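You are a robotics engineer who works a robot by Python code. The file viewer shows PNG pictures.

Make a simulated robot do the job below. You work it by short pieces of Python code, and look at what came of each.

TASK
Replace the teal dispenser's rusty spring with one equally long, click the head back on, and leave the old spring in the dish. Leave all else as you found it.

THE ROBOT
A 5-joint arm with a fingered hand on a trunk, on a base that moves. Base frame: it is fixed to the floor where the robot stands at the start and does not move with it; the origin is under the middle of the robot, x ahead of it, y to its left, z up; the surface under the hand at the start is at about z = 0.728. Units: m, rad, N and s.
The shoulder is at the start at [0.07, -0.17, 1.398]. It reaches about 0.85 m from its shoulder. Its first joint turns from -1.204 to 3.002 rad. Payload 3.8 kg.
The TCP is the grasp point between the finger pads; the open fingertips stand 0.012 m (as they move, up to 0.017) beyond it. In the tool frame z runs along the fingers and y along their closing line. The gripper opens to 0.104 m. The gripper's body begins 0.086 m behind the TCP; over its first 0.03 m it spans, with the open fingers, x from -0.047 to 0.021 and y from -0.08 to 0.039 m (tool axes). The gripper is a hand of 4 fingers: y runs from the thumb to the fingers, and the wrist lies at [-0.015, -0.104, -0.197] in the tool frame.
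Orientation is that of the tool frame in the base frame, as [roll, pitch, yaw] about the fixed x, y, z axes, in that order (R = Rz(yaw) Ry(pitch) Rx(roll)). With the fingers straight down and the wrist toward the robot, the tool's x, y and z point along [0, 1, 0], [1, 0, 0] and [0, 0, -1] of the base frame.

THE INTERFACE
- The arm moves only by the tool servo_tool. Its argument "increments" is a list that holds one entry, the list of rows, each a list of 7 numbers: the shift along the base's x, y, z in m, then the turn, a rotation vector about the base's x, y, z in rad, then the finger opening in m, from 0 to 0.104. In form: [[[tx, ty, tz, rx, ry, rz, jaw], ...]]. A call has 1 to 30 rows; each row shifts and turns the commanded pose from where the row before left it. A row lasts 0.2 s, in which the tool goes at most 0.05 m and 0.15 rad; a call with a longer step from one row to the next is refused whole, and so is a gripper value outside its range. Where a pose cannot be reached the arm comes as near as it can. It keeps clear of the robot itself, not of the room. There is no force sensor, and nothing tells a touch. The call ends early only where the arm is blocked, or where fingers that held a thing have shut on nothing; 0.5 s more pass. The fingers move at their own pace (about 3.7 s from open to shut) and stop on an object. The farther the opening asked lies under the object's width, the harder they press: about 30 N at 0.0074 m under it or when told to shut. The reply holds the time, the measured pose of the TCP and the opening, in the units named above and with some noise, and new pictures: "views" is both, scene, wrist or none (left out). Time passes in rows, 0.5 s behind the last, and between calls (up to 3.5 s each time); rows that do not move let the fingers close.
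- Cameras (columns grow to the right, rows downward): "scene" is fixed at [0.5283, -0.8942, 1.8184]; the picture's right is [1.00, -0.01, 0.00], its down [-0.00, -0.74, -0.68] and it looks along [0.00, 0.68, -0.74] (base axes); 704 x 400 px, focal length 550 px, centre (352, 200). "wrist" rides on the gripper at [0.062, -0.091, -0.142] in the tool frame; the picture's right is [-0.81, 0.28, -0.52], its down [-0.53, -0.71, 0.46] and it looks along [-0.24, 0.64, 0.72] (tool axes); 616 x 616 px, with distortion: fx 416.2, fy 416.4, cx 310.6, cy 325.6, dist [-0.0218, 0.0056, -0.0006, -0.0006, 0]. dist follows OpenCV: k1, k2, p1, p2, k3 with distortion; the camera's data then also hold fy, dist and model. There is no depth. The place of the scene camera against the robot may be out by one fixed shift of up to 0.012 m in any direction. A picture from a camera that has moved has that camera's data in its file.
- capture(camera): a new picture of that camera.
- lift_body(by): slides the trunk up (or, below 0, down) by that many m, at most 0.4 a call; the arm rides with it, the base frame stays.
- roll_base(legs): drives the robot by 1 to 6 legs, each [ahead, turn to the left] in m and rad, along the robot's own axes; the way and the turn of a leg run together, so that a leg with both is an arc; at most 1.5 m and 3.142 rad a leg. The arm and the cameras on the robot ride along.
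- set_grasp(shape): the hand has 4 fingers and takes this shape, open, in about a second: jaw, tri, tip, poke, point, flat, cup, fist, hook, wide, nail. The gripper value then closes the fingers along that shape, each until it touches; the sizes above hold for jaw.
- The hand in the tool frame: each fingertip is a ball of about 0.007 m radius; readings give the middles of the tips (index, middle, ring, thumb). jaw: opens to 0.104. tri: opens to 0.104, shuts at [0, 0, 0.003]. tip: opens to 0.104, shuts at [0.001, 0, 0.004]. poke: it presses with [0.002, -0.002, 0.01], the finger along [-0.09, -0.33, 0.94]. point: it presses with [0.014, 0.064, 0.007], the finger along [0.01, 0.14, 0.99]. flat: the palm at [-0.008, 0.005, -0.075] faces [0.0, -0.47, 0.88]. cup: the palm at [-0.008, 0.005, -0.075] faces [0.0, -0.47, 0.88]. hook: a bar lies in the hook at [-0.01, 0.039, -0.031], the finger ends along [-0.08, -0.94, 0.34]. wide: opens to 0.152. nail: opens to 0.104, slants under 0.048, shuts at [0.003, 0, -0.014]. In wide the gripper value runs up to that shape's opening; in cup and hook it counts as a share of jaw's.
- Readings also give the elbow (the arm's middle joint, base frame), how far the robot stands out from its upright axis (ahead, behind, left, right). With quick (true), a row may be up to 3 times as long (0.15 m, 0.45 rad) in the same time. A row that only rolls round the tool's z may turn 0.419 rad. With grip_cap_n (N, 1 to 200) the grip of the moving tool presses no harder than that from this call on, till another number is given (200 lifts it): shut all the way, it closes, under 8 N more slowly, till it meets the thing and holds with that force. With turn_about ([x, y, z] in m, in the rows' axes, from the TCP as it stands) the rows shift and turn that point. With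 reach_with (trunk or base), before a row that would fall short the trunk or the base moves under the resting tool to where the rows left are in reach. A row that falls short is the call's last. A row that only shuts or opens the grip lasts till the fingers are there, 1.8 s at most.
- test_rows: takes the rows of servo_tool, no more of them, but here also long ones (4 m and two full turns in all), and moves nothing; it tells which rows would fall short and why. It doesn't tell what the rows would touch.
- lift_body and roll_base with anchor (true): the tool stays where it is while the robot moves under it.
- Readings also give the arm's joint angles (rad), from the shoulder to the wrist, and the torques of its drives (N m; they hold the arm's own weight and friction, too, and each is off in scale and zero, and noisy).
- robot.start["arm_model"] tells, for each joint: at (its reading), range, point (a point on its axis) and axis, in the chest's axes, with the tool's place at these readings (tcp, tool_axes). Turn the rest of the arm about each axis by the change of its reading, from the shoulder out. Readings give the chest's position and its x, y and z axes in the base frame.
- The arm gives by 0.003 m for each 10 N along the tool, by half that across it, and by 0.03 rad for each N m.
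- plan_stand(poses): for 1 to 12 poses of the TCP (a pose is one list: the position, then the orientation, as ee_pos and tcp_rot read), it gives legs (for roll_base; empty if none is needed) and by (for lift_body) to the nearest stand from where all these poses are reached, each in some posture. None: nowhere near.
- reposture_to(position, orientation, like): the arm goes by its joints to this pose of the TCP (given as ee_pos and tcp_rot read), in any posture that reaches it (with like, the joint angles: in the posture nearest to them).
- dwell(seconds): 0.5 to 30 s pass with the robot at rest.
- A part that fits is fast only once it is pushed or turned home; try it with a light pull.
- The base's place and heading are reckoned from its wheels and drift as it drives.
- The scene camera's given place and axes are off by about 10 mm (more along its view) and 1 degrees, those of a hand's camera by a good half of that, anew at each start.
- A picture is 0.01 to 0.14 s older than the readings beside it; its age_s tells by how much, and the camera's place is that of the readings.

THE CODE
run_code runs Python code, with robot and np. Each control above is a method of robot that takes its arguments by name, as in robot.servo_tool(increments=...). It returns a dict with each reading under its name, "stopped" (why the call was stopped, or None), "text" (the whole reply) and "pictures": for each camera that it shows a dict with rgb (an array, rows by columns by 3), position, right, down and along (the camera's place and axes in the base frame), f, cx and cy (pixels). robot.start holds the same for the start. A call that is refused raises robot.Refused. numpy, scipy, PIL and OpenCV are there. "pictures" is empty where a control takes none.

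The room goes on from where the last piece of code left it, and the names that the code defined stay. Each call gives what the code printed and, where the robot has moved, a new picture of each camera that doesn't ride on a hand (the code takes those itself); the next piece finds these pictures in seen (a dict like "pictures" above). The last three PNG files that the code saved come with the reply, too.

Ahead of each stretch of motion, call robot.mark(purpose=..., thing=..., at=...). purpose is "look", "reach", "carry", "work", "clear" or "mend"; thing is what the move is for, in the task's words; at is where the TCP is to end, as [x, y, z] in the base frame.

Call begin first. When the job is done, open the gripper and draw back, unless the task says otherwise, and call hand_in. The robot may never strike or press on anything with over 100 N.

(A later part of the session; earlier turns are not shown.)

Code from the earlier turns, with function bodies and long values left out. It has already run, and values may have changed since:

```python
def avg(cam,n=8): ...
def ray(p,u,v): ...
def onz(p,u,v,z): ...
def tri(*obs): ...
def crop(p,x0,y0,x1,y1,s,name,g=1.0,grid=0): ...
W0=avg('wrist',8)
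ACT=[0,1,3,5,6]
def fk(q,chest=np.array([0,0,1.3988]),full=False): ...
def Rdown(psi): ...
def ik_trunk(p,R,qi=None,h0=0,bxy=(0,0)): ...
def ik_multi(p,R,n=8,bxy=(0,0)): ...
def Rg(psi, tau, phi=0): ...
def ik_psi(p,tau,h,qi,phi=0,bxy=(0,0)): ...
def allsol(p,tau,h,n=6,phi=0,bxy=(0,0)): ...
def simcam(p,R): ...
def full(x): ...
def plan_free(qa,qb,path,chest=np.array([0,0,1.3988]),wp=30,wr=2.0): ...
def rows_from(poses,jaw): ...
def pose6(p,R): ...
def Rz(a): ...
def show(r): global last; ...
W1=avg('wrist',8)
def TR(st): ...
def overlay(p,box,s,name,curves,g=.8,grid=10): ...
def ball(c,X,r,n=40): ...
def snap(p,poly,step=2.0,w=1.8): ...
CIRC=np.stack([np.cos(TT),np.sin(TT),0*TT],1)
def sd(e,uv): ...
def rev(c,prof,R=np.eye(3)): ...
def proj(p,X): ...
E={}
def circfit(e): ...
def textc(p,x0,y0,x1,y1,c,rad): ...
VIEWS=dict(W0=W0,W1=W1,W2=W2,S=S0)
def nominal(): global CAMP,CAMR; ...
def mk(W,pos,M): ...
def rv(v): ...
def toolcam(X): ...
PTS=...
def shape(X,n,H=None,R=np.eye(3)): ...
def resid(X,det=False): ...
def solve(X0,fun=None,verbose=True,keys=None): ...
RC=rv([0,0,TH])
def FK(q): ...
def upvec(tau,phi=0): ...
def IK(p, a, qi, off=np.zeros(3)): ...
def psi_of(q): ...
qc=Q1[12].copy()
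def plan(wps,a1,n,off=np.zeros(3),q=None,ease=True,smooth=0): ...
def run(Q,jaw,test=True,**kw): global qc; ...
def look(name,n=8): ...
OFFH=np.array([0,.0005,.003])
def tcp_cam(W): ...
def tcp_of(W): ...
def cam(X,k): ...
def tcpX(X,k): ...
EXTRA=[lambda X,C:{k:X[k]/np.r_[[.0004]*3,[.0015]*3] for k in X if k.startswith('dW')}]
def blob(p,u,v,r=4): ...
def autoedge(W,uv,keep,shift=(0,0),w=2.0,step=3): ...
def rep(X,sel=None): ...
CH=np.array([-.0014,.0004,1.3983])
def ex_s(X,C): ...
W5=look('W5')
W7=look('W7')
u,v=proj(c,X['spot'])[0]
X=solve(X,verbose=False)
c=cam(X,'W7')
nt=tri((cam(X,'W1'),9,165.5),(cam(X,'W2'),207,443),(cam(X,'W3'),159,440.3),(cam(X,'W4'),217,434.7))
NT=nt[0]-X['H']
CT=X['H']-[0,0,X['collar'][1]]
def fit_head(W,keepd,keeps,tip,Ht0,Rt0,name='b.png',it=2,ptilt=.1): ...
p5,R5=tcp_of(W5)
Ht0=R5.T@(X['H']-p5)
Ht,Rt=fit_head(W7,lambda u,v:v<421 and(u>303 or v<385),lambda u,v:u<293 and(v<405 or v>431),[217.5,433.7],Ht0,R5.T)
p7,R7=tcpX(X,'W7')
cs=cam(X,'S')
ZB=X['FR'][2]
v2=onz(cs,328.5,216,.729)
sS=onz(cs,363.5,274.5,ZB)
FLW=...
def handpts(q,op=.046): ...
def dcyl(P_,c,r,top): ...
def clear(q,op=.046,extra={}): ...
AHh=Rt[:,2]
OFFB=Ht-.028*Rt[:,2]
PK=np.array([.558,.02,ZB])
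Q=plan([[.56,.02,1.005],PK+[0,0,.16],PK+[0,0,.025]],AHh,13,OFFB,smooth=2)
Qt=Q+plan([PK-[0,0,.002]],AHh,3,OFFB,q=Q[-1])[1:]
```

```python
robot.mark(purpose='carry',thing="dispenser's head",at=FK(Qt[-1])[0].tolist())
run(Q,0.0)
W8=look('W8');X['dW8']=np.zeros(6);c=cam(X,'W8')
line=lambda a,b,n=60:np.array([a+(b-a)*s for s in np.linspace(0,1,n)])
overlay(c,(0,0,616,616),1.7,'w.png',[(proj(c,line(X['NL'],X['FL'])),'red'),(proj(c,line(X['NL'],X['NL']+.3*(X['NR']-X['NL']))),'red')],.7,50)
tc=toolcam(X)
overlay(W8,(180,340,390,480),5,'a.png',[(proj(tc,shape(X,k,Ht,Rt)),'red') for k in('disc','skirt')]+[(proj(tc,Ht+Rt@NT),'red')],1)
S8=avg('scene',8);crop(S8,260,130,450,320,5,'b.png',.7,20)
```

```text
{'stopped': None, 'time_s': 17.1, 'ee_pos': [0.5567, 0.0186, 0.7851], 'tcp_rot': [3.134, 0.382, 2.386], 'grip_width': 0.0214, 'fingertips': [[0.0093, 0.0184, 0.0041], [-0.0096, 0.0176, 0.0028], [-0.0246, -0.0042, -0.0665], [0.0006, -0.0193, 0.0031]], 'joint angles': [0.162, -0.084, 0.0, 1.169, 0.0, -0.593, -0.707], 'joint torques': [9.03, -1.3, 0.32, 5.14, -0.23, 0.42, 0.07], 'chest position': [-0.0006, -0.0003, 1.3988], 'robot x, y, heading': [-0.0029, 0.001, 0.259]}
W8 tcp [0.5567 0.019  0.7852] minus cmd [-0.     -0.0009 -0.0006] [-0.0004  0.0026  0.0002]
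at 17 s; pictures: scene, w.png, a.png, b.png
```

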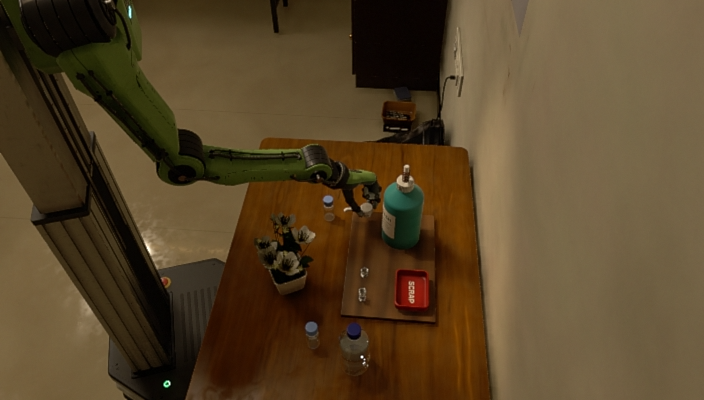

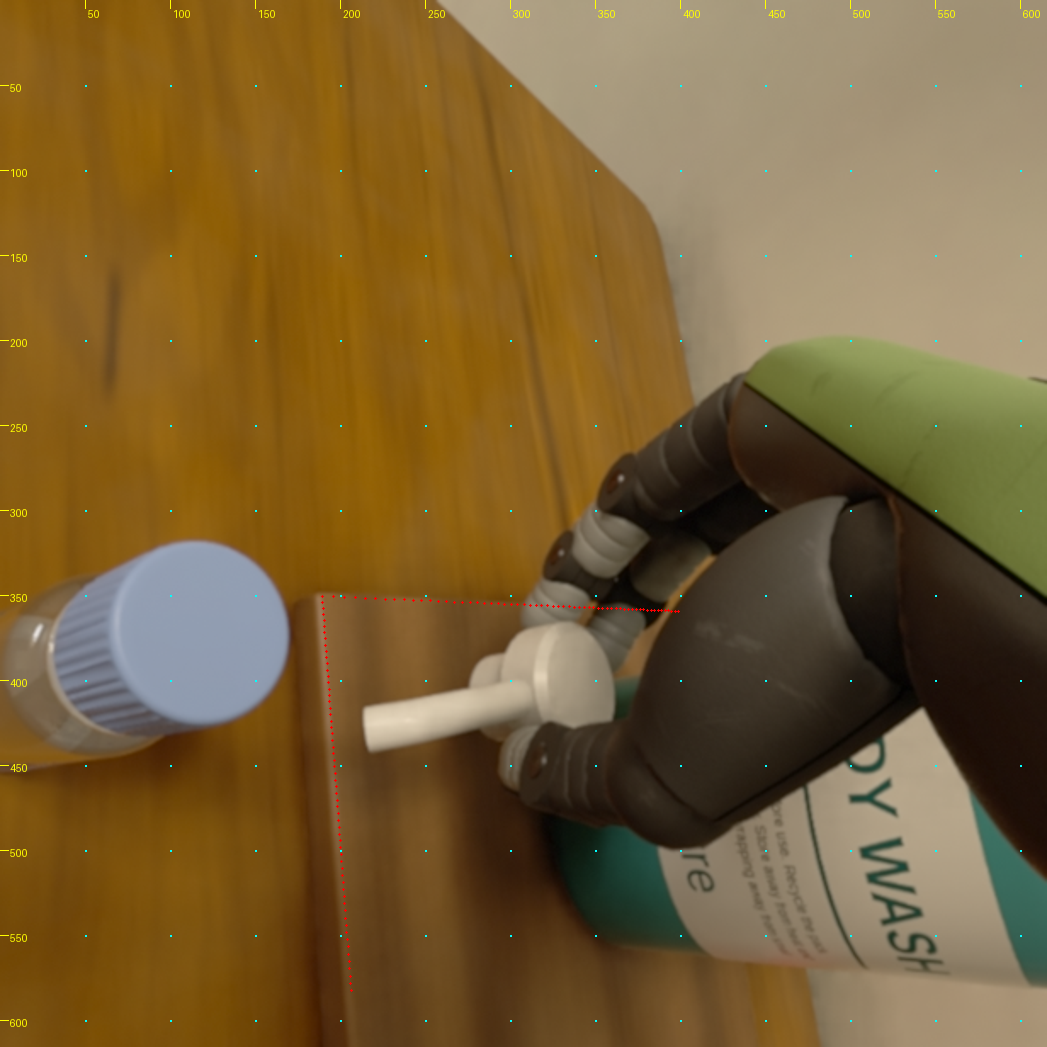

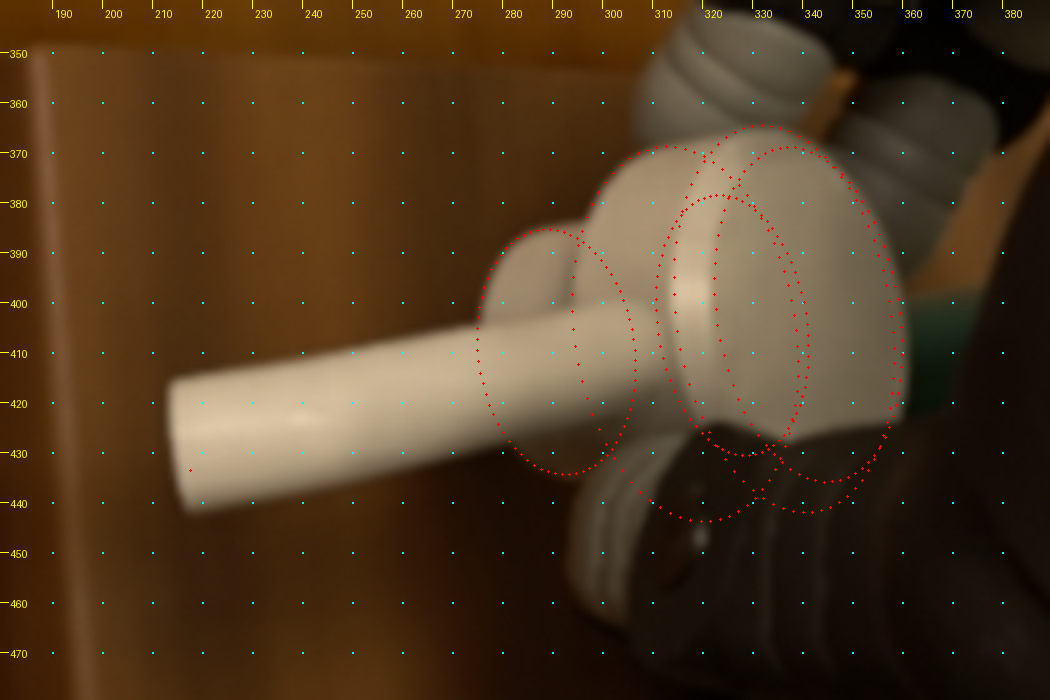

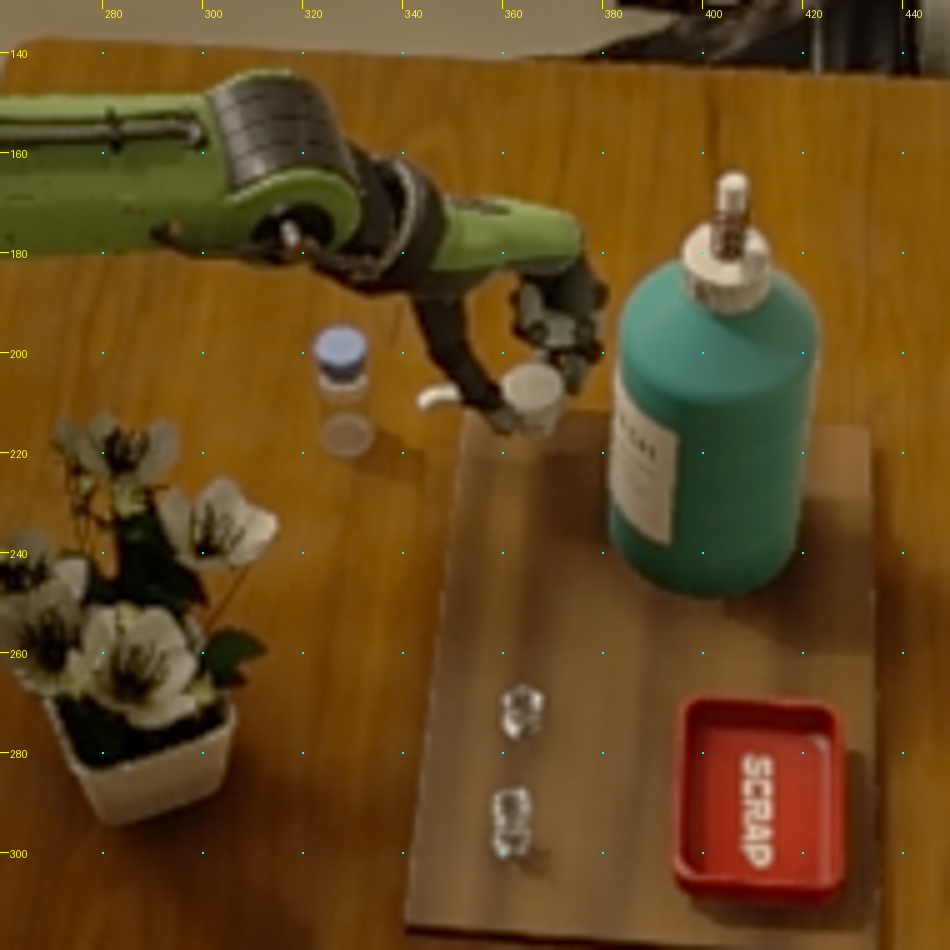

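```python
PTS['NL'].append(('W8',186.7,347.7,.8))
PTS['v2top']=[('S',327.6,198.6,.5),('W8',117,371.5,1.5)];X['v2top']=np.array([.4617,.0412,.795])
EXTRA.append(lambda X,C:{'rect':np.r_[(X['NL']+X['FR']-X['NR']-X['FL'])[:2]/.0007]})
X=solve(X,verbose=False)
for k in('ct','cr','H','FR','NL','NR','FL','scrap','sLtop','v2top'):print(k,X[k])
Ht,Rt=fit_head(W8,lambda u,v:v<421 and(u>303 or v<385),lambda u,v:u<293 and(v<403),[215,428.8],Ht,Rt)
p8,R8=tcpX(X,'W8');print('axis',R8@Rt[:,2],'bottom',p8+R8@(Ht-.028*Rt[:,2]))
print(proj(cam(X,'S'),p8+R8@Ht))
ZB=X['NL'][2];assert abs(ZB-.7373)<.002
AHh=Rt[:,2];OFFB=Ht-.028*Rt[:,2];PK[2]=ZB
Q=plan([PK],AHh,6,OFFB);run(Q,0.0)
W9=look('W9');tc=toolcam(X)
overlay(W9,(180,340,390,480),5,'a.png',[(proj(tc,shape(X,k,Ht,Rt)),'red') for k in('disc','skirt')]+[(proj(tc,Ht+Rt@NT),'red')],.7)
```

```text
ct [ 0.0047 -0.0003  0.0055]
cr [-0.0015  0.0009  0.0042]
H [ 0.6423 -0.0325  0.9953]
FR [ 0.7036 -0.2749  0.7366]
NL [0.5259 0.0544 0.7365]
NR [ 0.4957 -0.2553  0.7366]
FL [0.734  0.0347 0.7366]
scrap [ 0.6568 -0.2     0.7412]
sLtop [ 0.5431 -0.2153  0.7714]
v2top [0.4609 0.0401 0.7959]
t [-0.0023  0.0001 -0.0048] +- [0.0002 0.0005 0.0006]
r [-0.0027 -0.0078  0.0394] +- [0.0097 0.0073 0.0048]
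axis [-0.0147 -0.0067  0.9999] bottom [0.5575 0.019  0.7626]
[[365.7079 206.2441]]
{'stopped': None, 'time_s': 18.6, 'ee_pos': [0.5584, 0.0196, 0.7615], 'tcp_rot': [-3.138, 0.375, 2.388], 'grip_width': 0.0214, 'fingertips': [[0.0089, 0.0176, 0.0046], [-0.0088, 0.0182, 0.0037], [-0.0246, -0.0042, -0.0665], [-0.001, -0.02, 0.0028]], 'joint angles': [0.211, -0.079, 0.0, 1.016, 0.0, -0.503, -0.696], 'joint torques': [8.4, -0.5, 0.45, 2.6, -0.2, 0.03, 0.16], 'chest position': [-0.0013, -0.0006, 1.3979], 'robot x, y, heading': [-0.0029, 0.001, 0.259]}
W9 tcp [0.5579 0.0198 0.7612] minus cmd [ 0.0003 -0.0003  0.002 ] [ 0.0046 -0.0024 -0.0031]
at 19 s; pictures: scene, b.png, a.png
```

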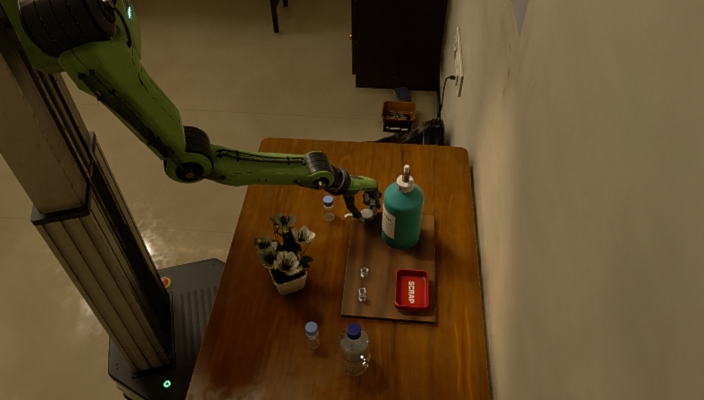

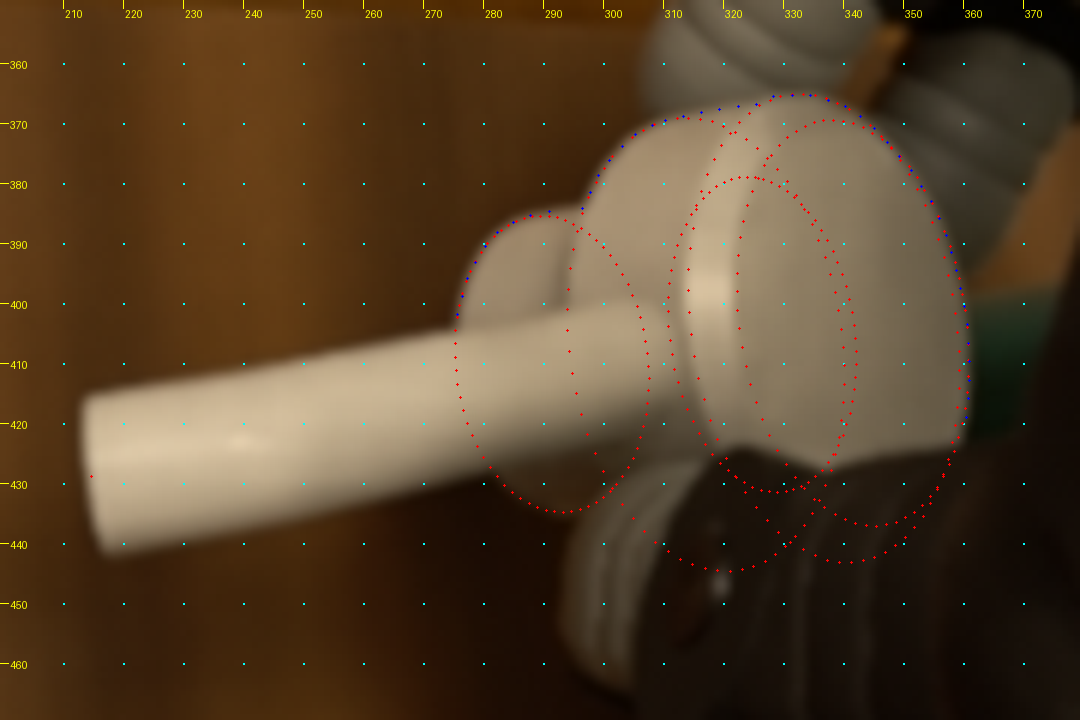

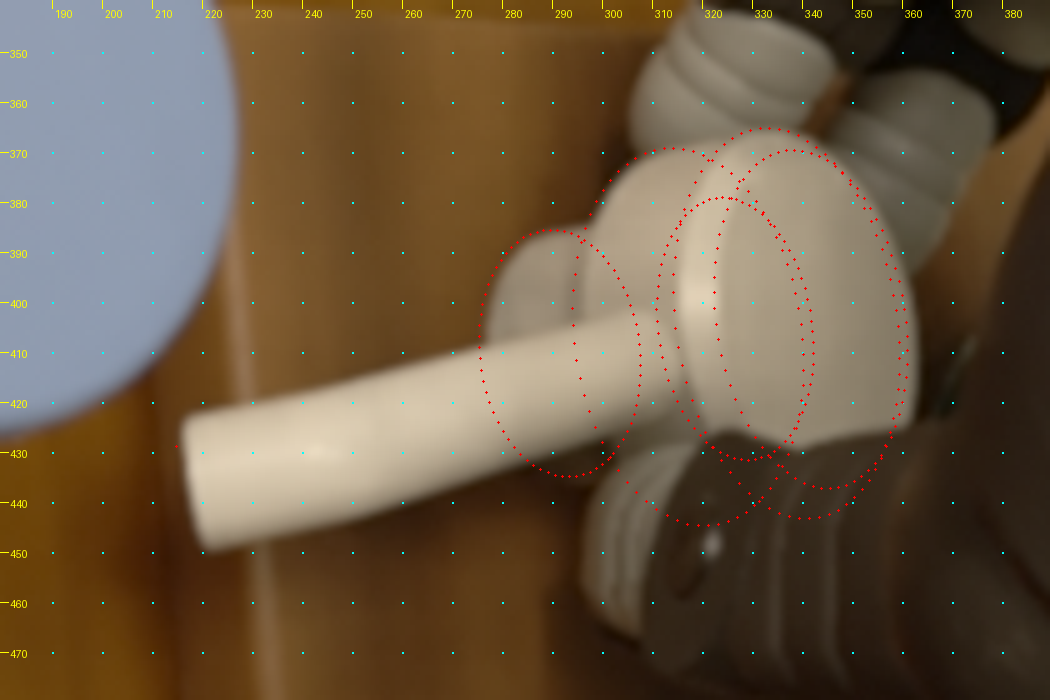

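```python
robot.mark(purpose='clear',thing="dispenser's head",at=(FK(qc)[0]+[0,0,.04]).tolist())
Q=plan([PK+[0,0,.0015]],AHh,1,OFFB);Q=Q+[Q[-1]]
run(Q,[.024,.046])
W10=look('W10');tc=toolcam(X);QPARK=qc.copy()
overlay(W10,(180,320,390,500),5,'a.png',[(proj(tc,shape(X,k,Ht,Rt)),'red') for k in('disc','skirt')]+[(proj(tc,Ht+Rt@NT),'red')],.7)
OFFS=np.array([0,.0015,.0035])
for tau,phi in[(0,0),(3,6),(5,6),(3,8)]:
    q=IK(np.array([.5435,-.215,.761]),upvec(tau,phi),qc,OFFS);print('spring',tau,phi,q[ACT].round(2),round(psi_of(q)),clear(q,.035))
    q=IK(CT+[0,0,.022],upvec(tau,phi),qc,OFFS);print(' old',q[ACT].round(2),round(psi_of(q)))
```

```text
{'stopped': None, 'time_s': 20.1, 'ee_pos': [0.5577, 0.0202, 0.7593], 'tcp_rot': [-3.134, 0.373, 2.39], 'grip_width': 0.0464, 'fingertips': [[0.0088, 0.0299, 0.0038], [-0.009, 0.0302, 0.0043], [-0.0252, -0.0069, -0.0547], [0.0, -0.0325, 0.0029]], 'joint angles': [0.213, -0.079, 0.0, 1.012, 0.0, -0.503, -0.696], 'joint torques': [9.85, -1.05, 0.45, 4.63, -0.21, 0.53, 0.08], 'chest position': [-0.0006, -0.0008, 1.3978], 'robot x, y, heading': [-0.0029, 0.001, 0.259]}
W10 tcp [0.5581 0.02   0.7595] minus cmd [ 0.0005 -0.0001 -0.0012] [ 0.003   0.0015 -0.0027]
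spring 0 0 [ 0.04  0.31  1.2  -0.66  0.54] -11 {'disp': 0.131, 'flow': -0.001, 'v2': 0.164, 'v1': 0.1, 'bot': 0.068, 'sS': 0.048}
 old [ 0.4   0.08  1.49 -1.25  0.12] 8
spring 3 6 [ 0.09  0.31  1.17 -0.81  0.73] -23 {'disp': 0.106, 'flow': 0.028, 'v2': 0.172, 'v1': 0.102, 'bot': 0.056, 'sS': 0.045}
 old [ 0.46  0.08  1.42 -1.34  0.24] 1
spring 5 6 [ 0.08  0.31  1.17 -0.8   0.8 ] -26 {'disp': 0.106, 'flow': 0.026, 'v2': 0.175, 'v1': 0.098, 'bot': 0.051, 'sS': 0.044}
 old [ 0.45  0.08  1.43 -1.34  0.31] -2
spring 3 8 [ 0.11  0.31  1.15 -0.86  0.78] -27 {'disp': 0.099, 'flow': 0.034, 'v2': 0.175, 'v1': 0.103, 'bot': 0.054, 'sS': 0.043}
 old [ 0.48  0.08  1.39 -1.37  0.25] 0
at 20 s; pictures: scene, a.png
```

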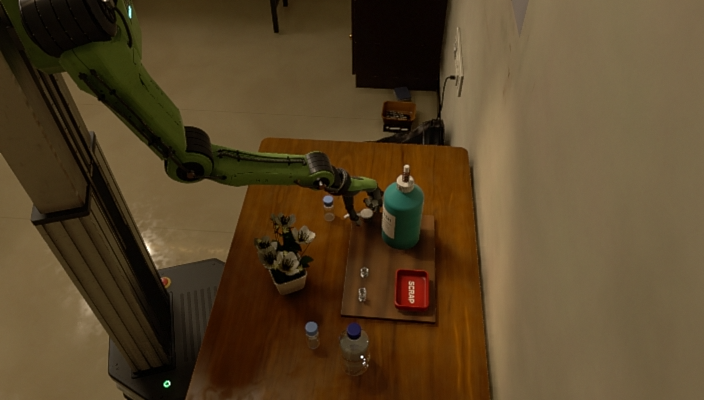

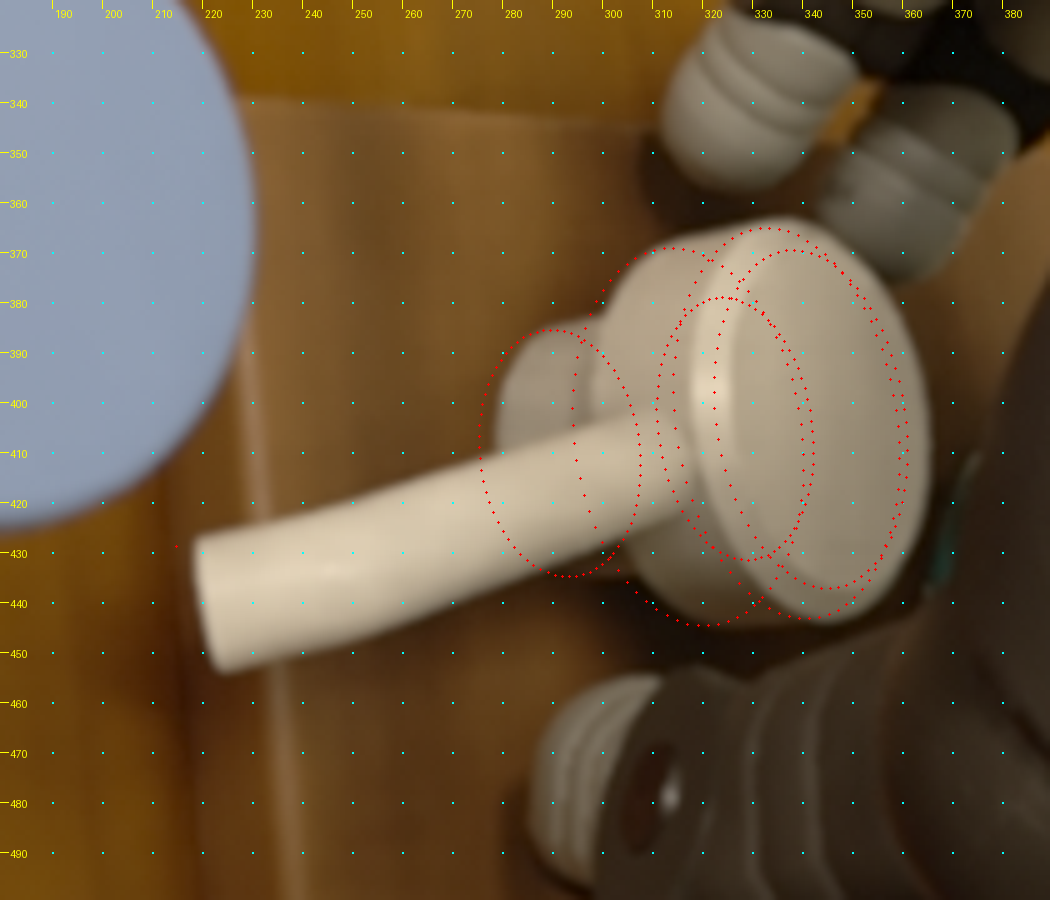

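```python
AS=upvec(0,5);CT=X['H']-[0,0,X['collar'][1]]
p,R=FK(qc);g0=p+R@OFFS
Qa=plan([g0+[0,0,.028]],AHh,2,OFFS,ease=False)
Qb=plan([[.558,.018,.93],[.565,.012,1.012],[.62,-.02,1.012],CT+[0,0,.066]],AS,12,OFFS,q=Qa[-1],smooth=2)
Q=Qa+Qb[1:]
for q in Q:
    p,R=FK(q);cl=clear(q,.046,dict(stem=(CT,.009,.98),col=(CT,.02,.936)));print((p+R@OFFS).round(3),q[ACT].round(2),min(cl.items(),key=lambda a:a[1]))
    assert min(cl.values())>.012
robot.mark(purpose='reach',thing='rusty spring',at=(CT+[0,0,.026]).tolist())
run(Q,[.046]*8+[.036]*6)
W11=look('W11');X['dW11']=np.zeros(6);c=cam(X,'W11')
crop(W11,0,0,616,616,1.5,'w.png',.8,50)
overlay(c,(170,380,340,520),6,'a.png',[(proj(c,shape(X,'collar')),'red'),(proj(c,rev(CT,[(.0082,.001),(.0082,.030)])),'lime'),(proj(c,rev(CT,[(.0055,.0425),(.004,.0445)])),'blue')],1.0)
```

```text
[0.56  0.02  0.757] [ 0.21 -0.08  1.01 -0.5  -0.7 ] ('disp', 0.027)
[0.56  0.02  0.771] [ 0.19 -0.08  1.1  -0.57 -0.71] ('disp', 0.027)
[0.56  0.02  0.785] [ 0.17 -0.08  1.17 -0.62 -0.71] ('disp', 0.027)
[0.559 0.02  0.799] [ 0.16 -0.08  1.24 -0.69 -0.69] ('disp', 0.026)
[0.559 0.02  0.82 ] [ 0.16 -0.08  1.33 -0.79 -0.67] ('disp', 0.024)
[0.559 0.019 0.845] [ 0.16 -0.09  1.43 -0.91 -0.63] ('disp', 0.023)
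[0.559 0.019 0.874] [ 0.16 -0.09  1.53 -1.04 -0.58] ('disp', 0.031)
[0.559 0.018 0.906] [ 0.19 -0.08  1.62 -1.17 -0.53] ('disp', 0.033)
[0.56  0.017 0.939] [ 0.22 -0.08  1.7  -1.3  -0.46] ('stem', 0.048)
[0.562 0.015 0.972] [ 0.26 -0.07  1.77 -1.43 -0.38] ('stem', 0.056)
[0.57  0.009 1.001] [ 0.32 -0.05  1.79 -1.53 -0.28] ('stem', 0.051)
[ 0.592 -0.004  1.012] [ 0.39 -0.01  1.74 -1.55 -0.14] ('stem', 0.034)
[ 0.614 -0.017  1.011] [ 0.44  0.03  1.66 -1.53 -0.02] ('stem', 0.022)
[ 0.631 -0.026  1.006] [ 0.47  0.06  1.58 -1.49  0.07] ('stem', 0.019)
[ 0.642 -0.032  1.001] [ 0.49  0.08  1.53 -1.46  0.13] ('stem', 0.021)
{'stopped': None, 'time_s': 23.3, 'ee_pos': [0.6431, -0.0333, 1.0049], 'tcp_rot': [-3.052, -0.003, 1.684], 'grip_width': 0.0348, 'fingertips': [[0.0071, 0.0257, 0.0042], [-0.0088, 0.0251, 0.0038], [-0.0251, -0.0066, -0.0551], [-0.0007, -0.026, 0.0027]], 'joint angles': [0.492, 0.075, 0.0, 1.525, 0.0, -1.466, 0.129], 'joint torques': [14.11, 1.88, 0.51, 5.06, -0.19, 0.52, 0.05], 'chest position': [-0.0003, -0.0012, 1.3978], 'robot x, y, heading': [-0.0029, 0.001, 0.259]}
W11 tcp [ 0.6426 -0.033   1.0045] minus cmd [ 0.0015 -0.0004  0.    ] [0.0023 0.0024 0.0005]
at 23 s; pictures: scene, w.png, a.png
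```

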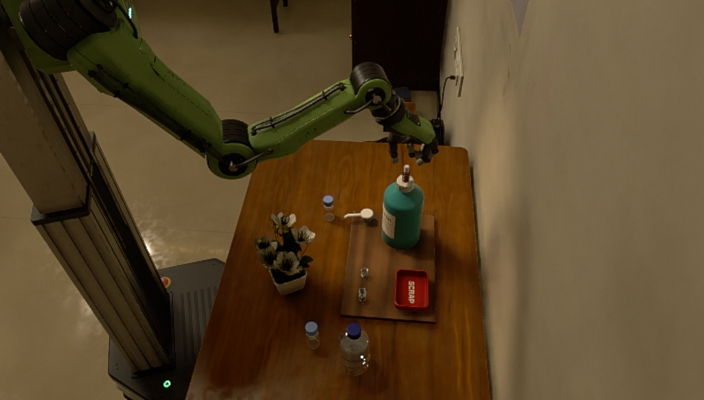

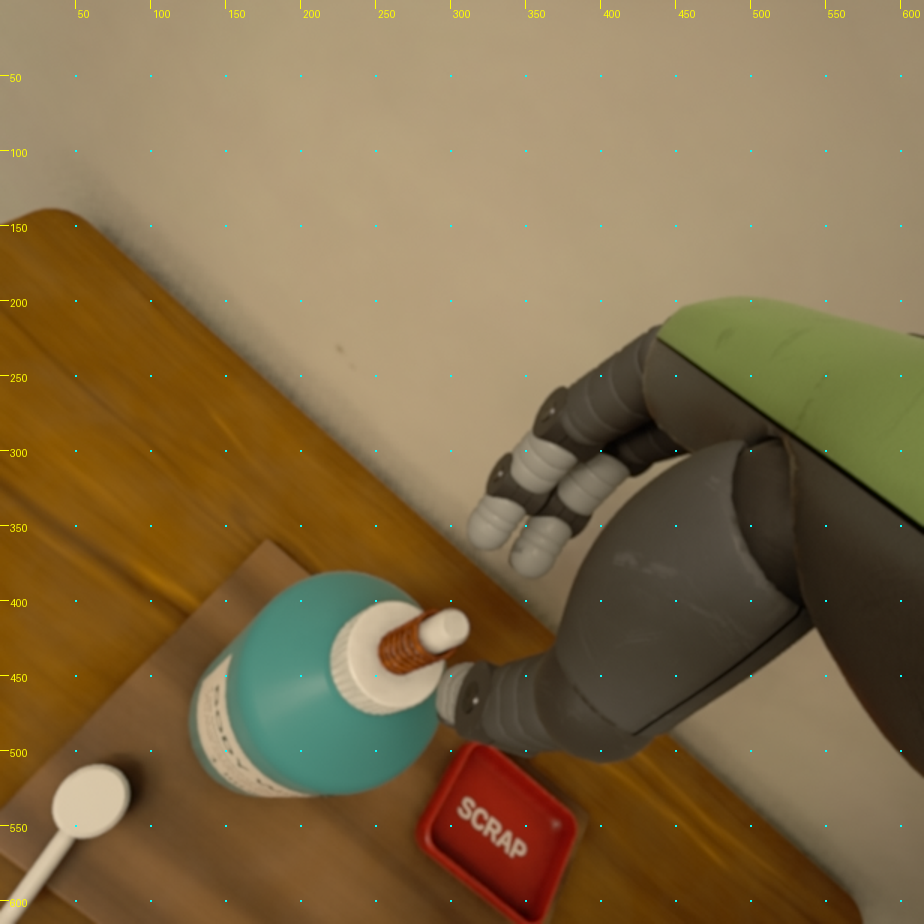

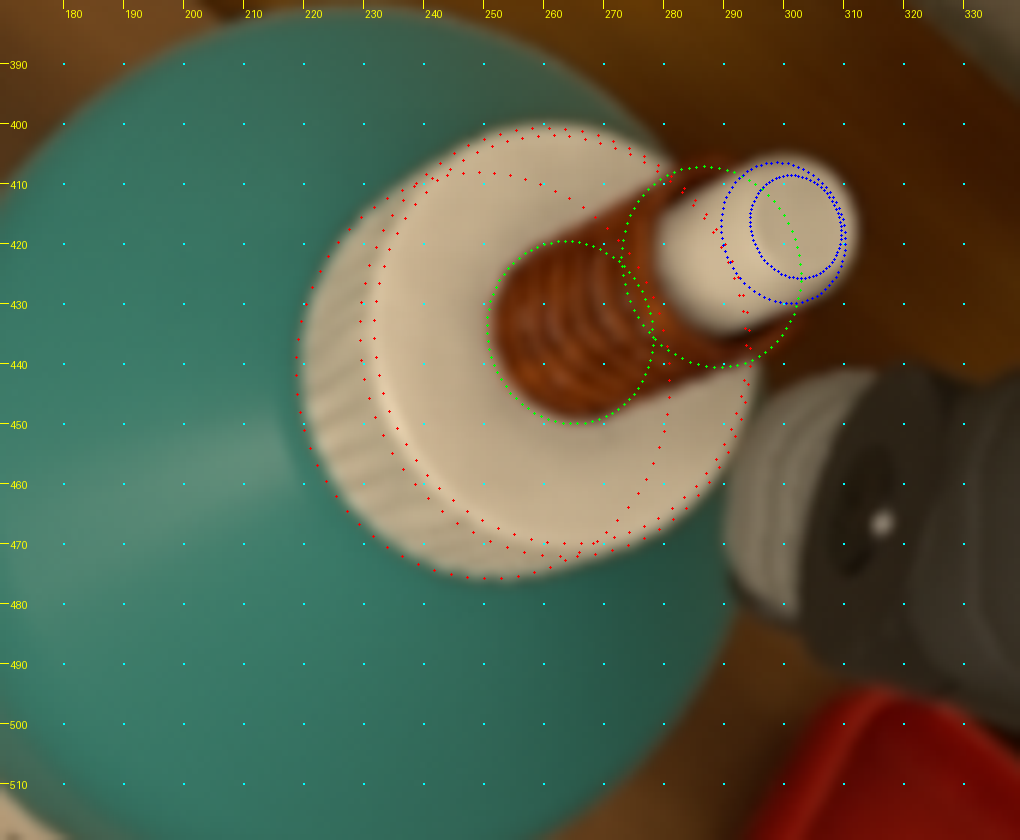

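```python
_shape0=shape
def shape(X,n,H=None,R=np.eye(3)):
    if n=='stem':
        r,h,cc=X['stem'];return rev(X['H']-[0,0,X['collar'][1]],[(r,.025),(r,h-cc),(r-cc,h)])
    return _shape0(X,n,H,R)
X['stem']=np.array([.0058,.0445,.001])
E['W11','collar']=autoedge(W11,proj(c,shape(X,'collar')),lambda u,v:not(u>277 and v<443) and u<289,(.8,-.5))
E['W11','stem']=autoedge(W11,proj(c,shape(X,'stem')),lambda u,v:u+ (-.45)*(v-420)>288,(.8,-.5))
E['W7','stem']=np.vstack([snap(W7,[(241,401.3),(248,400.8)]),snap(W7,[(250,401.3),(254.5,404),(257.5,409)],1.5)])
EXTRA.append(lambda X,C:{(a,n):sd(e,proj(C[a],shape(X,n)))/.8 for (a,n),e in E.items() if n=='stem'})
PTS['spot'].append(('W11',*blob(W11,226,232),.4));PTS['FL'].append(('W11',179,358.5,.8))
PTS['scrap'].append(('W11',*textc(W11,295,520,360,585,[(311,539),(345,566)],11),.5))
for k in('W5','W6','W9','W10'): VIEWS.pop(k,None)
X=solve(X,verbose=False)
for k in('ct','cr','H','collar','stem','FR','NL','scrap','sLtop','dW11'):print(k,X[k])
rep(X,lambda k:k in('tips','Stips','spot','FL','scrap') or 'W11' in k or 'stem' in k)
CT=X['H']-[0,0,X['collar'][1]]
err=tcpX(X,'W11')[0]-FK(qc)[0];print(err)
GS=CT+[0,0,.0225]-err*[1,1,0]
Q=plan([GS],AS,6,OFFS);run(Q,[.036]*3+[.030]*3)
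W12=look('W12');c=cam(X,'W12');tc=toolcam(X)
overlay(c,(230,320,390,490),6,'a.png',[(proj(c,shape(X,'collar')),'red'),(proj(c,rev(CT,[(.0082,.001),(.0082,.030)])),'lime'),(proj(c,shape(X,'stem')),'blue')]+[(ball(tc,np.array(t),.007),'yellow') for t in W12['st']['fingertips']],.9)
p,R=tcp_of(W12);print(R.T@(CT+[0,0,.0225]-p))
```

```text
ct [ 0.0042 -0.0002  0.0058]
cr [-0.0003 -0.0005  0.0037]
H [ 0.6427 -0.0326  0.9952]
collar [0.0194 0.0605 0.0793]
stem [0.0055 0.049  0.0059]
FR [ 0.7043 -0.2748  0.7365]
NL [0.5262 0.0543 0.7365]
scrap [ 0.657  -0.2     0.7418]
sLtop [ 0.5437 -0.2154  0.7715]
dW11 [-0.0001  0.0001 -0.0004  0.0009  0.0002 -0.0005]
scrap [-0.2 -1.   0.3  0.8  0.4 -0.2 -0.5 -0. ]
FL [ 0.4  0.4  0.4 -0.2 -0.3  0.3 -1.2  0. ]
spot [-0.2  0.1 -0.1 -0.1 -0.2 -0.   0.2 -0.3  0.   0.   0.5  0.2]
('W11', 'collar') (57, 0.09, 0.24)
tips (16, -0.1, 0.62)
dW11 [-0.3  0.3 -0.9  0.6  0.1 -0.3]
Stips [-0.9  1.   0.1  0.1 -0.  -0.3]
('W11', 'stem') (20, 0.12, 0.3)
('W7', 'stem') [-0.4 -0.2 -0.4 -0.7 -0.6 -0.4 -0.1  0.3  0.3 -0.3]
[ 0.0014 -0.0002 -0.0003]
{'stopped': None, 'time_s': 25.0, 'ee_pos': [0.6425, -0.0338, 0.9608], 'tcp_rot': [-3.053, -0.004, 1.688], 'grip_width': 0.0307, 'fingertips': [[0.0083, 0.0227, 0.0037], [-0.0092, 0.0223, 0.004], [-0.0251, -0.0066, -0.0551], [0.0, -0.0227, 0.0034]], 'joint angles': [0.452, 0.073, 0.0, 1.433, 0.0, -1.332, 0.129], 'joint torques': [13.62, 1.58, 0.4, 5.11, -0.2, 0.49, 0.08], 'chest position': [-0.0006, -0.0008, 1.3978], 'robot x, y, heading': [-0.0029, 0.001, 0.259]}
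W12 tcp [ 0.6415 -0.0333  0.9602] minus cmd [ 0.0014 -0.0008 -0.0006] [ 0.0029  0.0014 -0.0039]
[0.0005 0.0015 0.0029]
at 25 s; pictures: scene, a.png
```

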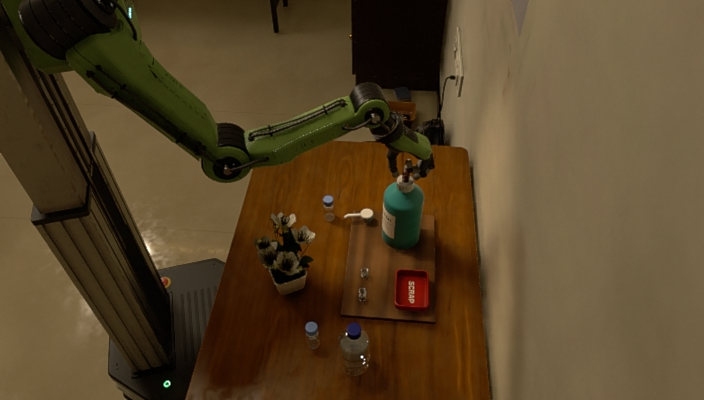

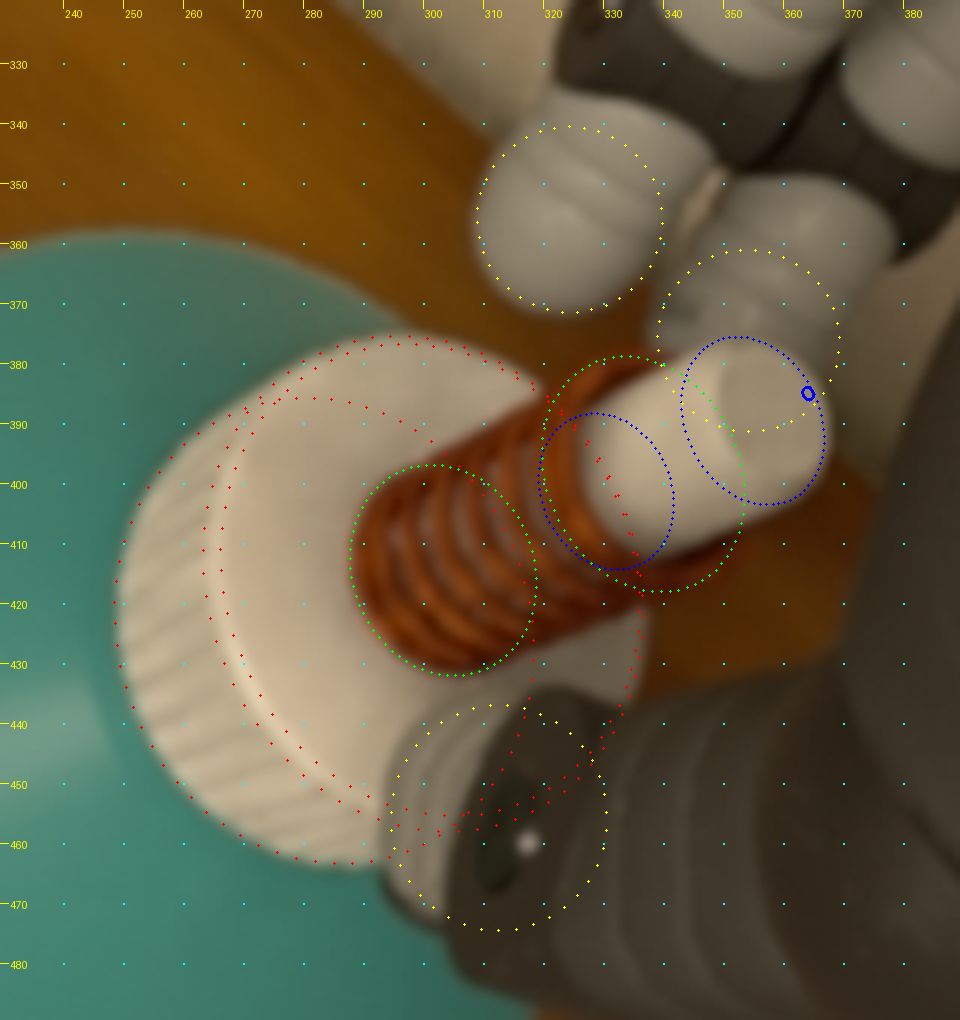

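```python
X['stem']=np.array([.0055,.0445,.0015])
run([qc,qc],0.0,grip_cap_n=8)
W13=look('W13');c=cam(X,'W13');tc=toolcam(X)
overlay(c,(230,320,390,490),6,'a.png',[(proj(c,shape(X,'collar')),'red'),(proj(c,rev(CT,[(.0082,.001),(.0082,.030)])),'lime'),(proj(c,shape(X,'stem')),'blue')]+[(ball(tc,np.array(t),.007),'yellow') for t in W13['st']['fingertips']],.9)
```

```text
{'stopped': None, 'time_s': 26.7, 'ee_pos': [0.6427, -0.0342, 0.9606], 'tcp_rot': [-3.053, -0.004, 1.688], 'grip_width': 0.0122, 'fingertips': [[0.0076, 0.0125, 0.0042], [-0.0093, 0.0092, 0.0037], [-0.0254, -0.0071, -0.0596], [0.001, -0.0137, 0.0016]], 'joint angles': [0.452, 0.073, 0.0, 1.431, 0.0, -1.33, 0.129], 'joint torques': [13.54, 1.47, 0.5, 4.88, -0.22, 0.44, 0.07], 'chest position': [-0.0005, -0.0009, 1.3978], 'robot x, y, heading': [-0.0029, 0.001, 0.259]}
W13 tcp [ 0.6418 -0.0337  0.9601] minus cmd [ 0.0017 -0.0012 -0.0007] [ 0.0026  0.001  -0.004 ]
at 27 s; pictures: scene, a.png
```

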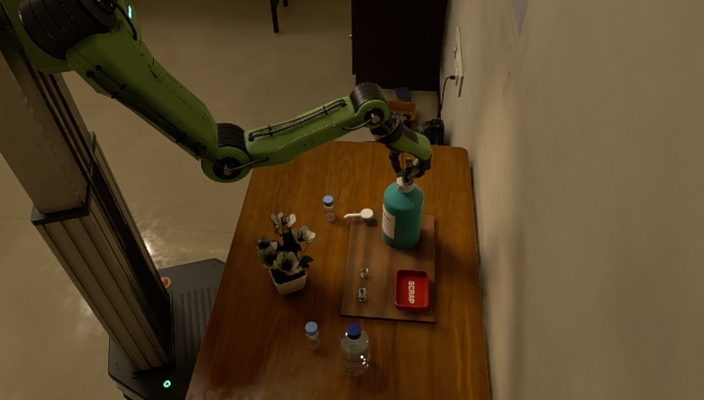

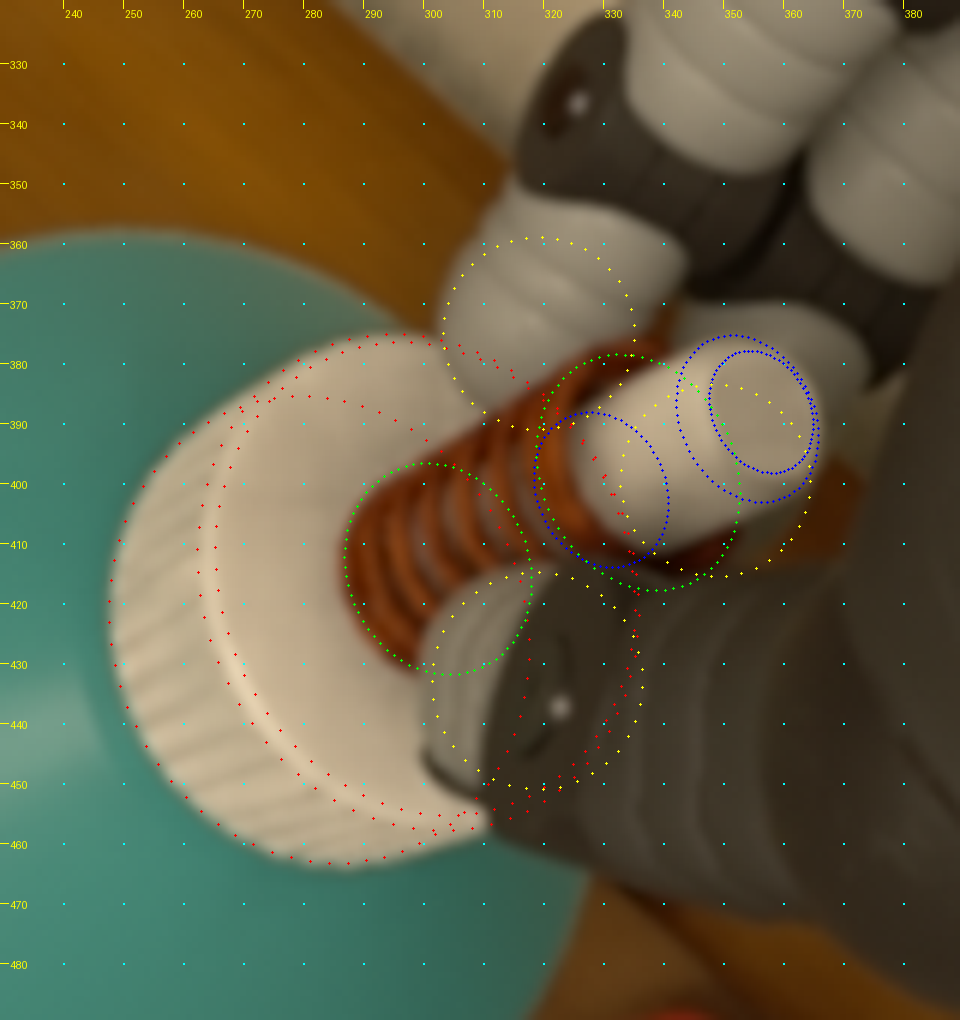

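```python
QS=qc.copy()
robot.mark(purpose='carry',thing='rusty spring',at=[.652,-.2,.768])
Q=plan([GS+[0,0,.056]],AS,9,OFFS);run(Q,0.0)
W14=look('W14');c=cam(X,'W14');tc=toolcam(X)
p13,R13=tcp_of(W13);Bt=R13.T@(CT-p13)
overlay(c,(210,340,380,490),6,'a.png',[(proj(c,shape(X,'collar')),'red'),(proj(tc,rev(Bt,[(.0082,.001),(.0082,.030)],R13.T)),'lime'),(proj(c,shape(X,'stem')),'blue')],.8)
S14=avg('scene',8);crop(S14,370,120,450,210,10,'b.png',.7,10)
```

```text
{'stopped': None, 'time_s': 28.9, 'ee_pos': [0.64, -0.0317, 1.0165], 'tcp_rot': [-3.054, 0.0, 1.686], 'grip_width': 0.0108, 'fingertips': [[0.0084, 0.0124, 0.0041], [-0.0086, 0.0071, 0.0033], [-0.0251, -0.0038, -0.0659], [0.0003, -0.0127, 0.0019]], 'joint angles': [0.499, 0.075, 0.0, 1.559, 0.0, -1.504, 0.126], 'joint torques': [14.78, 1.57, 0.44, 4.44, -0.2, 0.39, 0.08], 'chest position': [-0.0006, -0.0009, 1.3978], 'robot x, y, heading': [-0.0029, 0.001, 0.259]}
W14 tcp [ 0.6406 -0.0317  1.0164] minus cmd [ 0.0004  0.0008 -0.0004] [ 0.0001 -0.0001  0.0044]
at 29 s; pictures: scene, a.png, b.png
```

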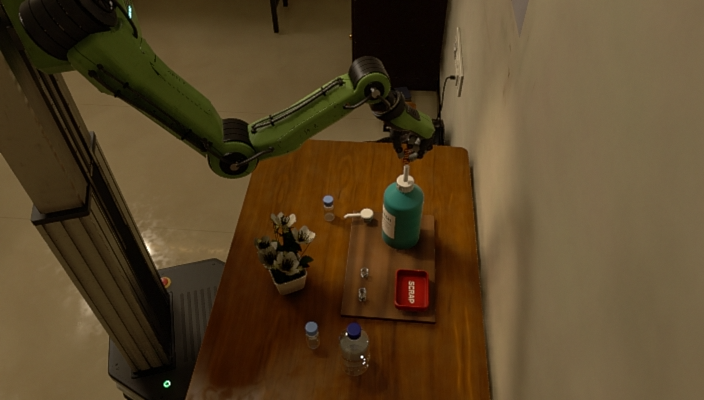

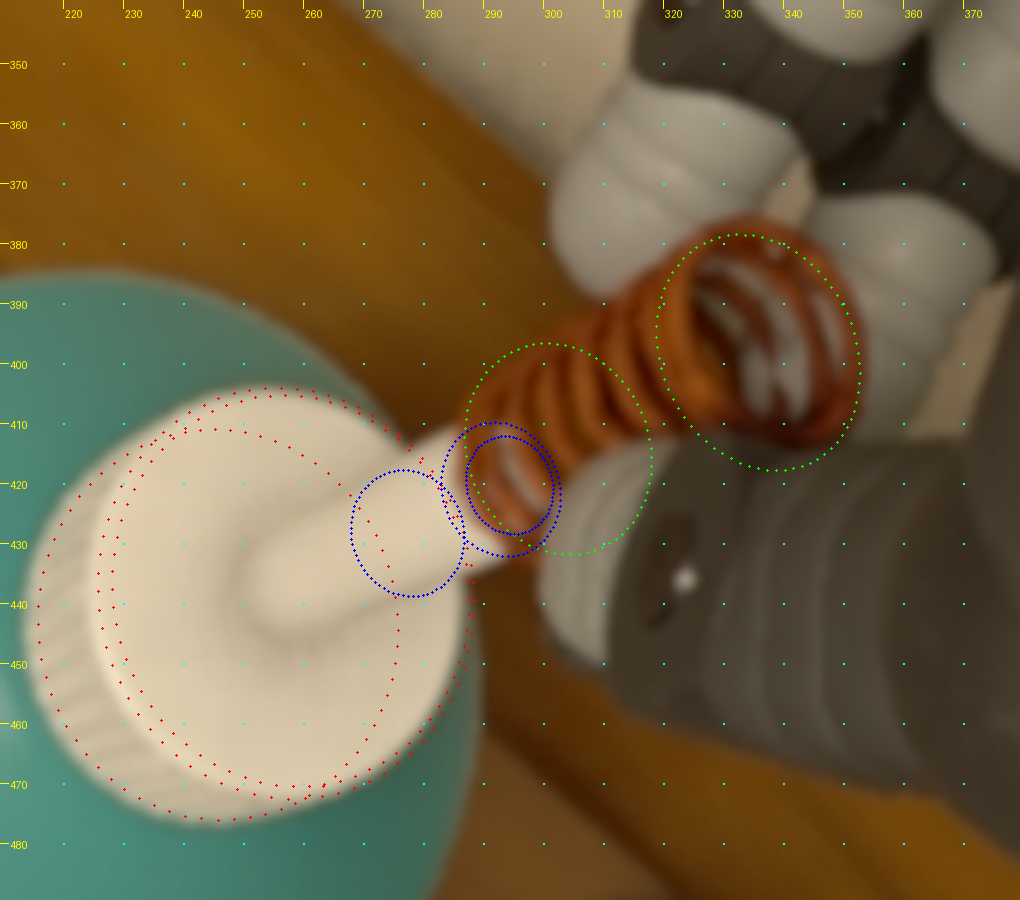

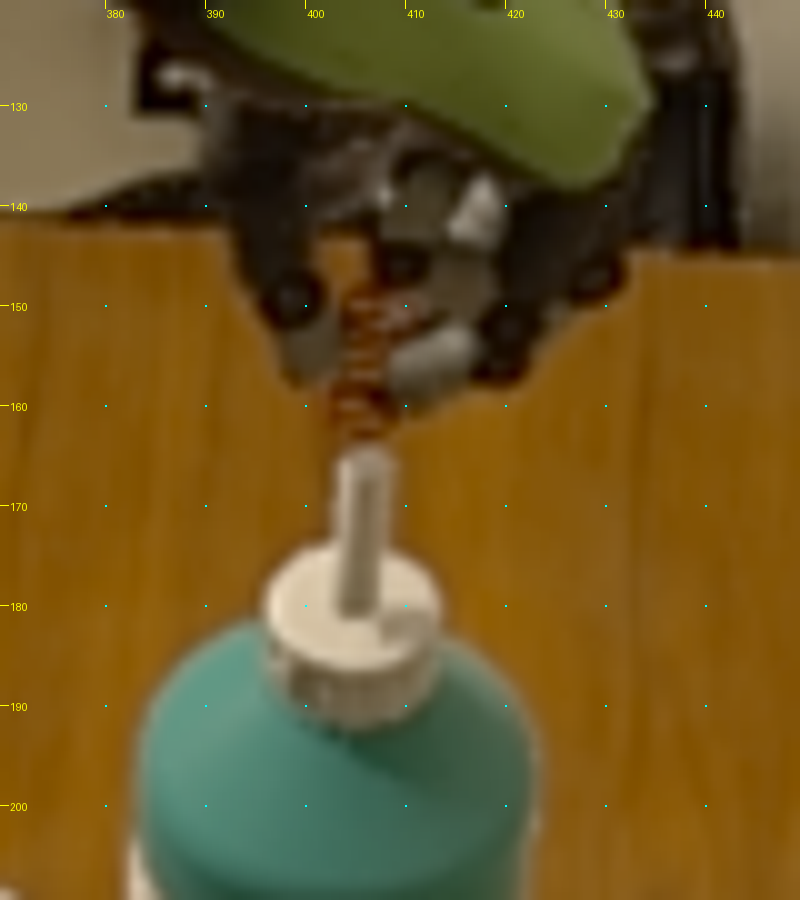

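```python
def fit_spring(W,etop,ebot,B0,R0,name,L0=.031,sL=.003,extra=None):
    tc=toolcam(X);Y=dict(b=B0.copy(),r=np.zeros(3),L=np.array([L0]))
    def rings(Y):
        Rr=rv(Y['r'])@R0;L=Y['L'][0]
        return rev(Y['b'],[(.0082,.0008),(.0078,0),(.0082,L-.0008),(.0078,L)],Rr)
    def f(Y):
        uv=proj(tc,rings(Y));Rr=rv(Y['r'])@R0
        return np.r_[sd(etop,uv)/.6,sd(ebot,uv)/.6,(Y['b']+.022*Rr[:,2]-B0-.022*R0[:,2])/.001,Y['r']/.05,(Y['L']-L0)/sL,extra(Y,Rr) if extra else []]
    Y=solve(Y,f);overlay(W,(270,360,370,450),10,name,[(proj(tc,rings(Y)),'lime'),(etop,'blue'),(ebot,'blue')],.8)
    return Y['b'],rv(Y['r'])@R0,Y['L'][0]
et=snap(W14,[(321,382),(327,377),(335,375.3),(344,379),(351,388),(354,399),(352,409)]);eb=snap(W14,[(286,412),(286,418),(288,424),(293,430)],1.5)
Bo,Ro,Lo=fit_spring(W14,et,eb,Bt,R13.T,'a.png')
print('axis',tcp_of(W14)[1]@Ro[:,2])
ang=np.arctan2(*(X['FL']-X['NL'])[[1,0]]);RB=rv([0,0,ang])
def rrect(c,a,b,r):
    pts=np.array([[np.sign(x)*(a-r)+r*x,np.sign(y)*(b-r)+r*y,0] for x,y,_ in CIRC@rv([0,0,.02]).T]);return c+pts@RB.T
ED={'W0':np.vstack([snap(W0,[(22,216.5),(58,194.5)]),snap(W0,[(75,195),(135,238.5)])]),'W1':np.vstack([snap(W1,[(3,485.5),(54,447)]),snap(W1,[(73,449.5),(126,510.5)])]),'W11':np.vstack([snap(W11,[(280,546),(308,499)],w=3),snap(W11,[(340,506),(380,541)],w=3)])}
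Y=solve(dict(c=np.array([.657,-.2,.76]),ab=np.array([.035,.05])),lambda Y:np.r_[np.concatenate([sd(e,proj(cam(X,k),rrect(Y['c'],*Y['ab'],.01))) for k,e in ED.items()]),(Y['c'][:2]-X['scrap'][:2])/.002])
DISH=Y
for tau,phi in[(0,5),(0,2),(0,0)]:
    try: q=IK(np.array([.654,-.2,.743]),upvec(tau,phi),qc,Bo);print(q[ACT],psi_of(q),clear(q,.03))
    except AssertionError as e:print(e)
```

```text
b [0.0011 0.0017 0.0253] +- [0.0004 0.0006 0.0009]
r [ 0.0732 -0.0192 -0.0018] +- [0.0338 0.0216 0.0485]
L [0.0325] +- [0.0011]
axis [0.0693 0.03   0.9971]
c [ 0.6574 -0.2     0.757 ] +- [0.002  0.0018 0.0003]
ab [0.0385 0.0502] +- [0.002  0.0018]
[ 0.6712  0.2673  0.2531 -0.42    0.4012] -14.580924798214532 {'disp': 0.031, 'flow': 0.094, 'v2': 0.198, 'v1': 0.184, 'bot': 0.123, 'sS': 0.07}
[ 0.5551  0.2689  0.4586 -0.4584  0.4049] -12.739717812936647 {'disp': 0.035, 'flow': 0.079, 'v2': 0.19, 'v1': 0.177, 'bot': 0.119, 'sS': 0.068}
[ 0.5111  0.2701  0.5234 -0.4432  0.3973] -11.367781981297124 {'disp': 0.039, 'flow': 0.071, 'v2': 0.185, 'v1': 0.171, 'bot': 0.116, 'sS': 0.066}
at 29 s; pictures: a.png
```

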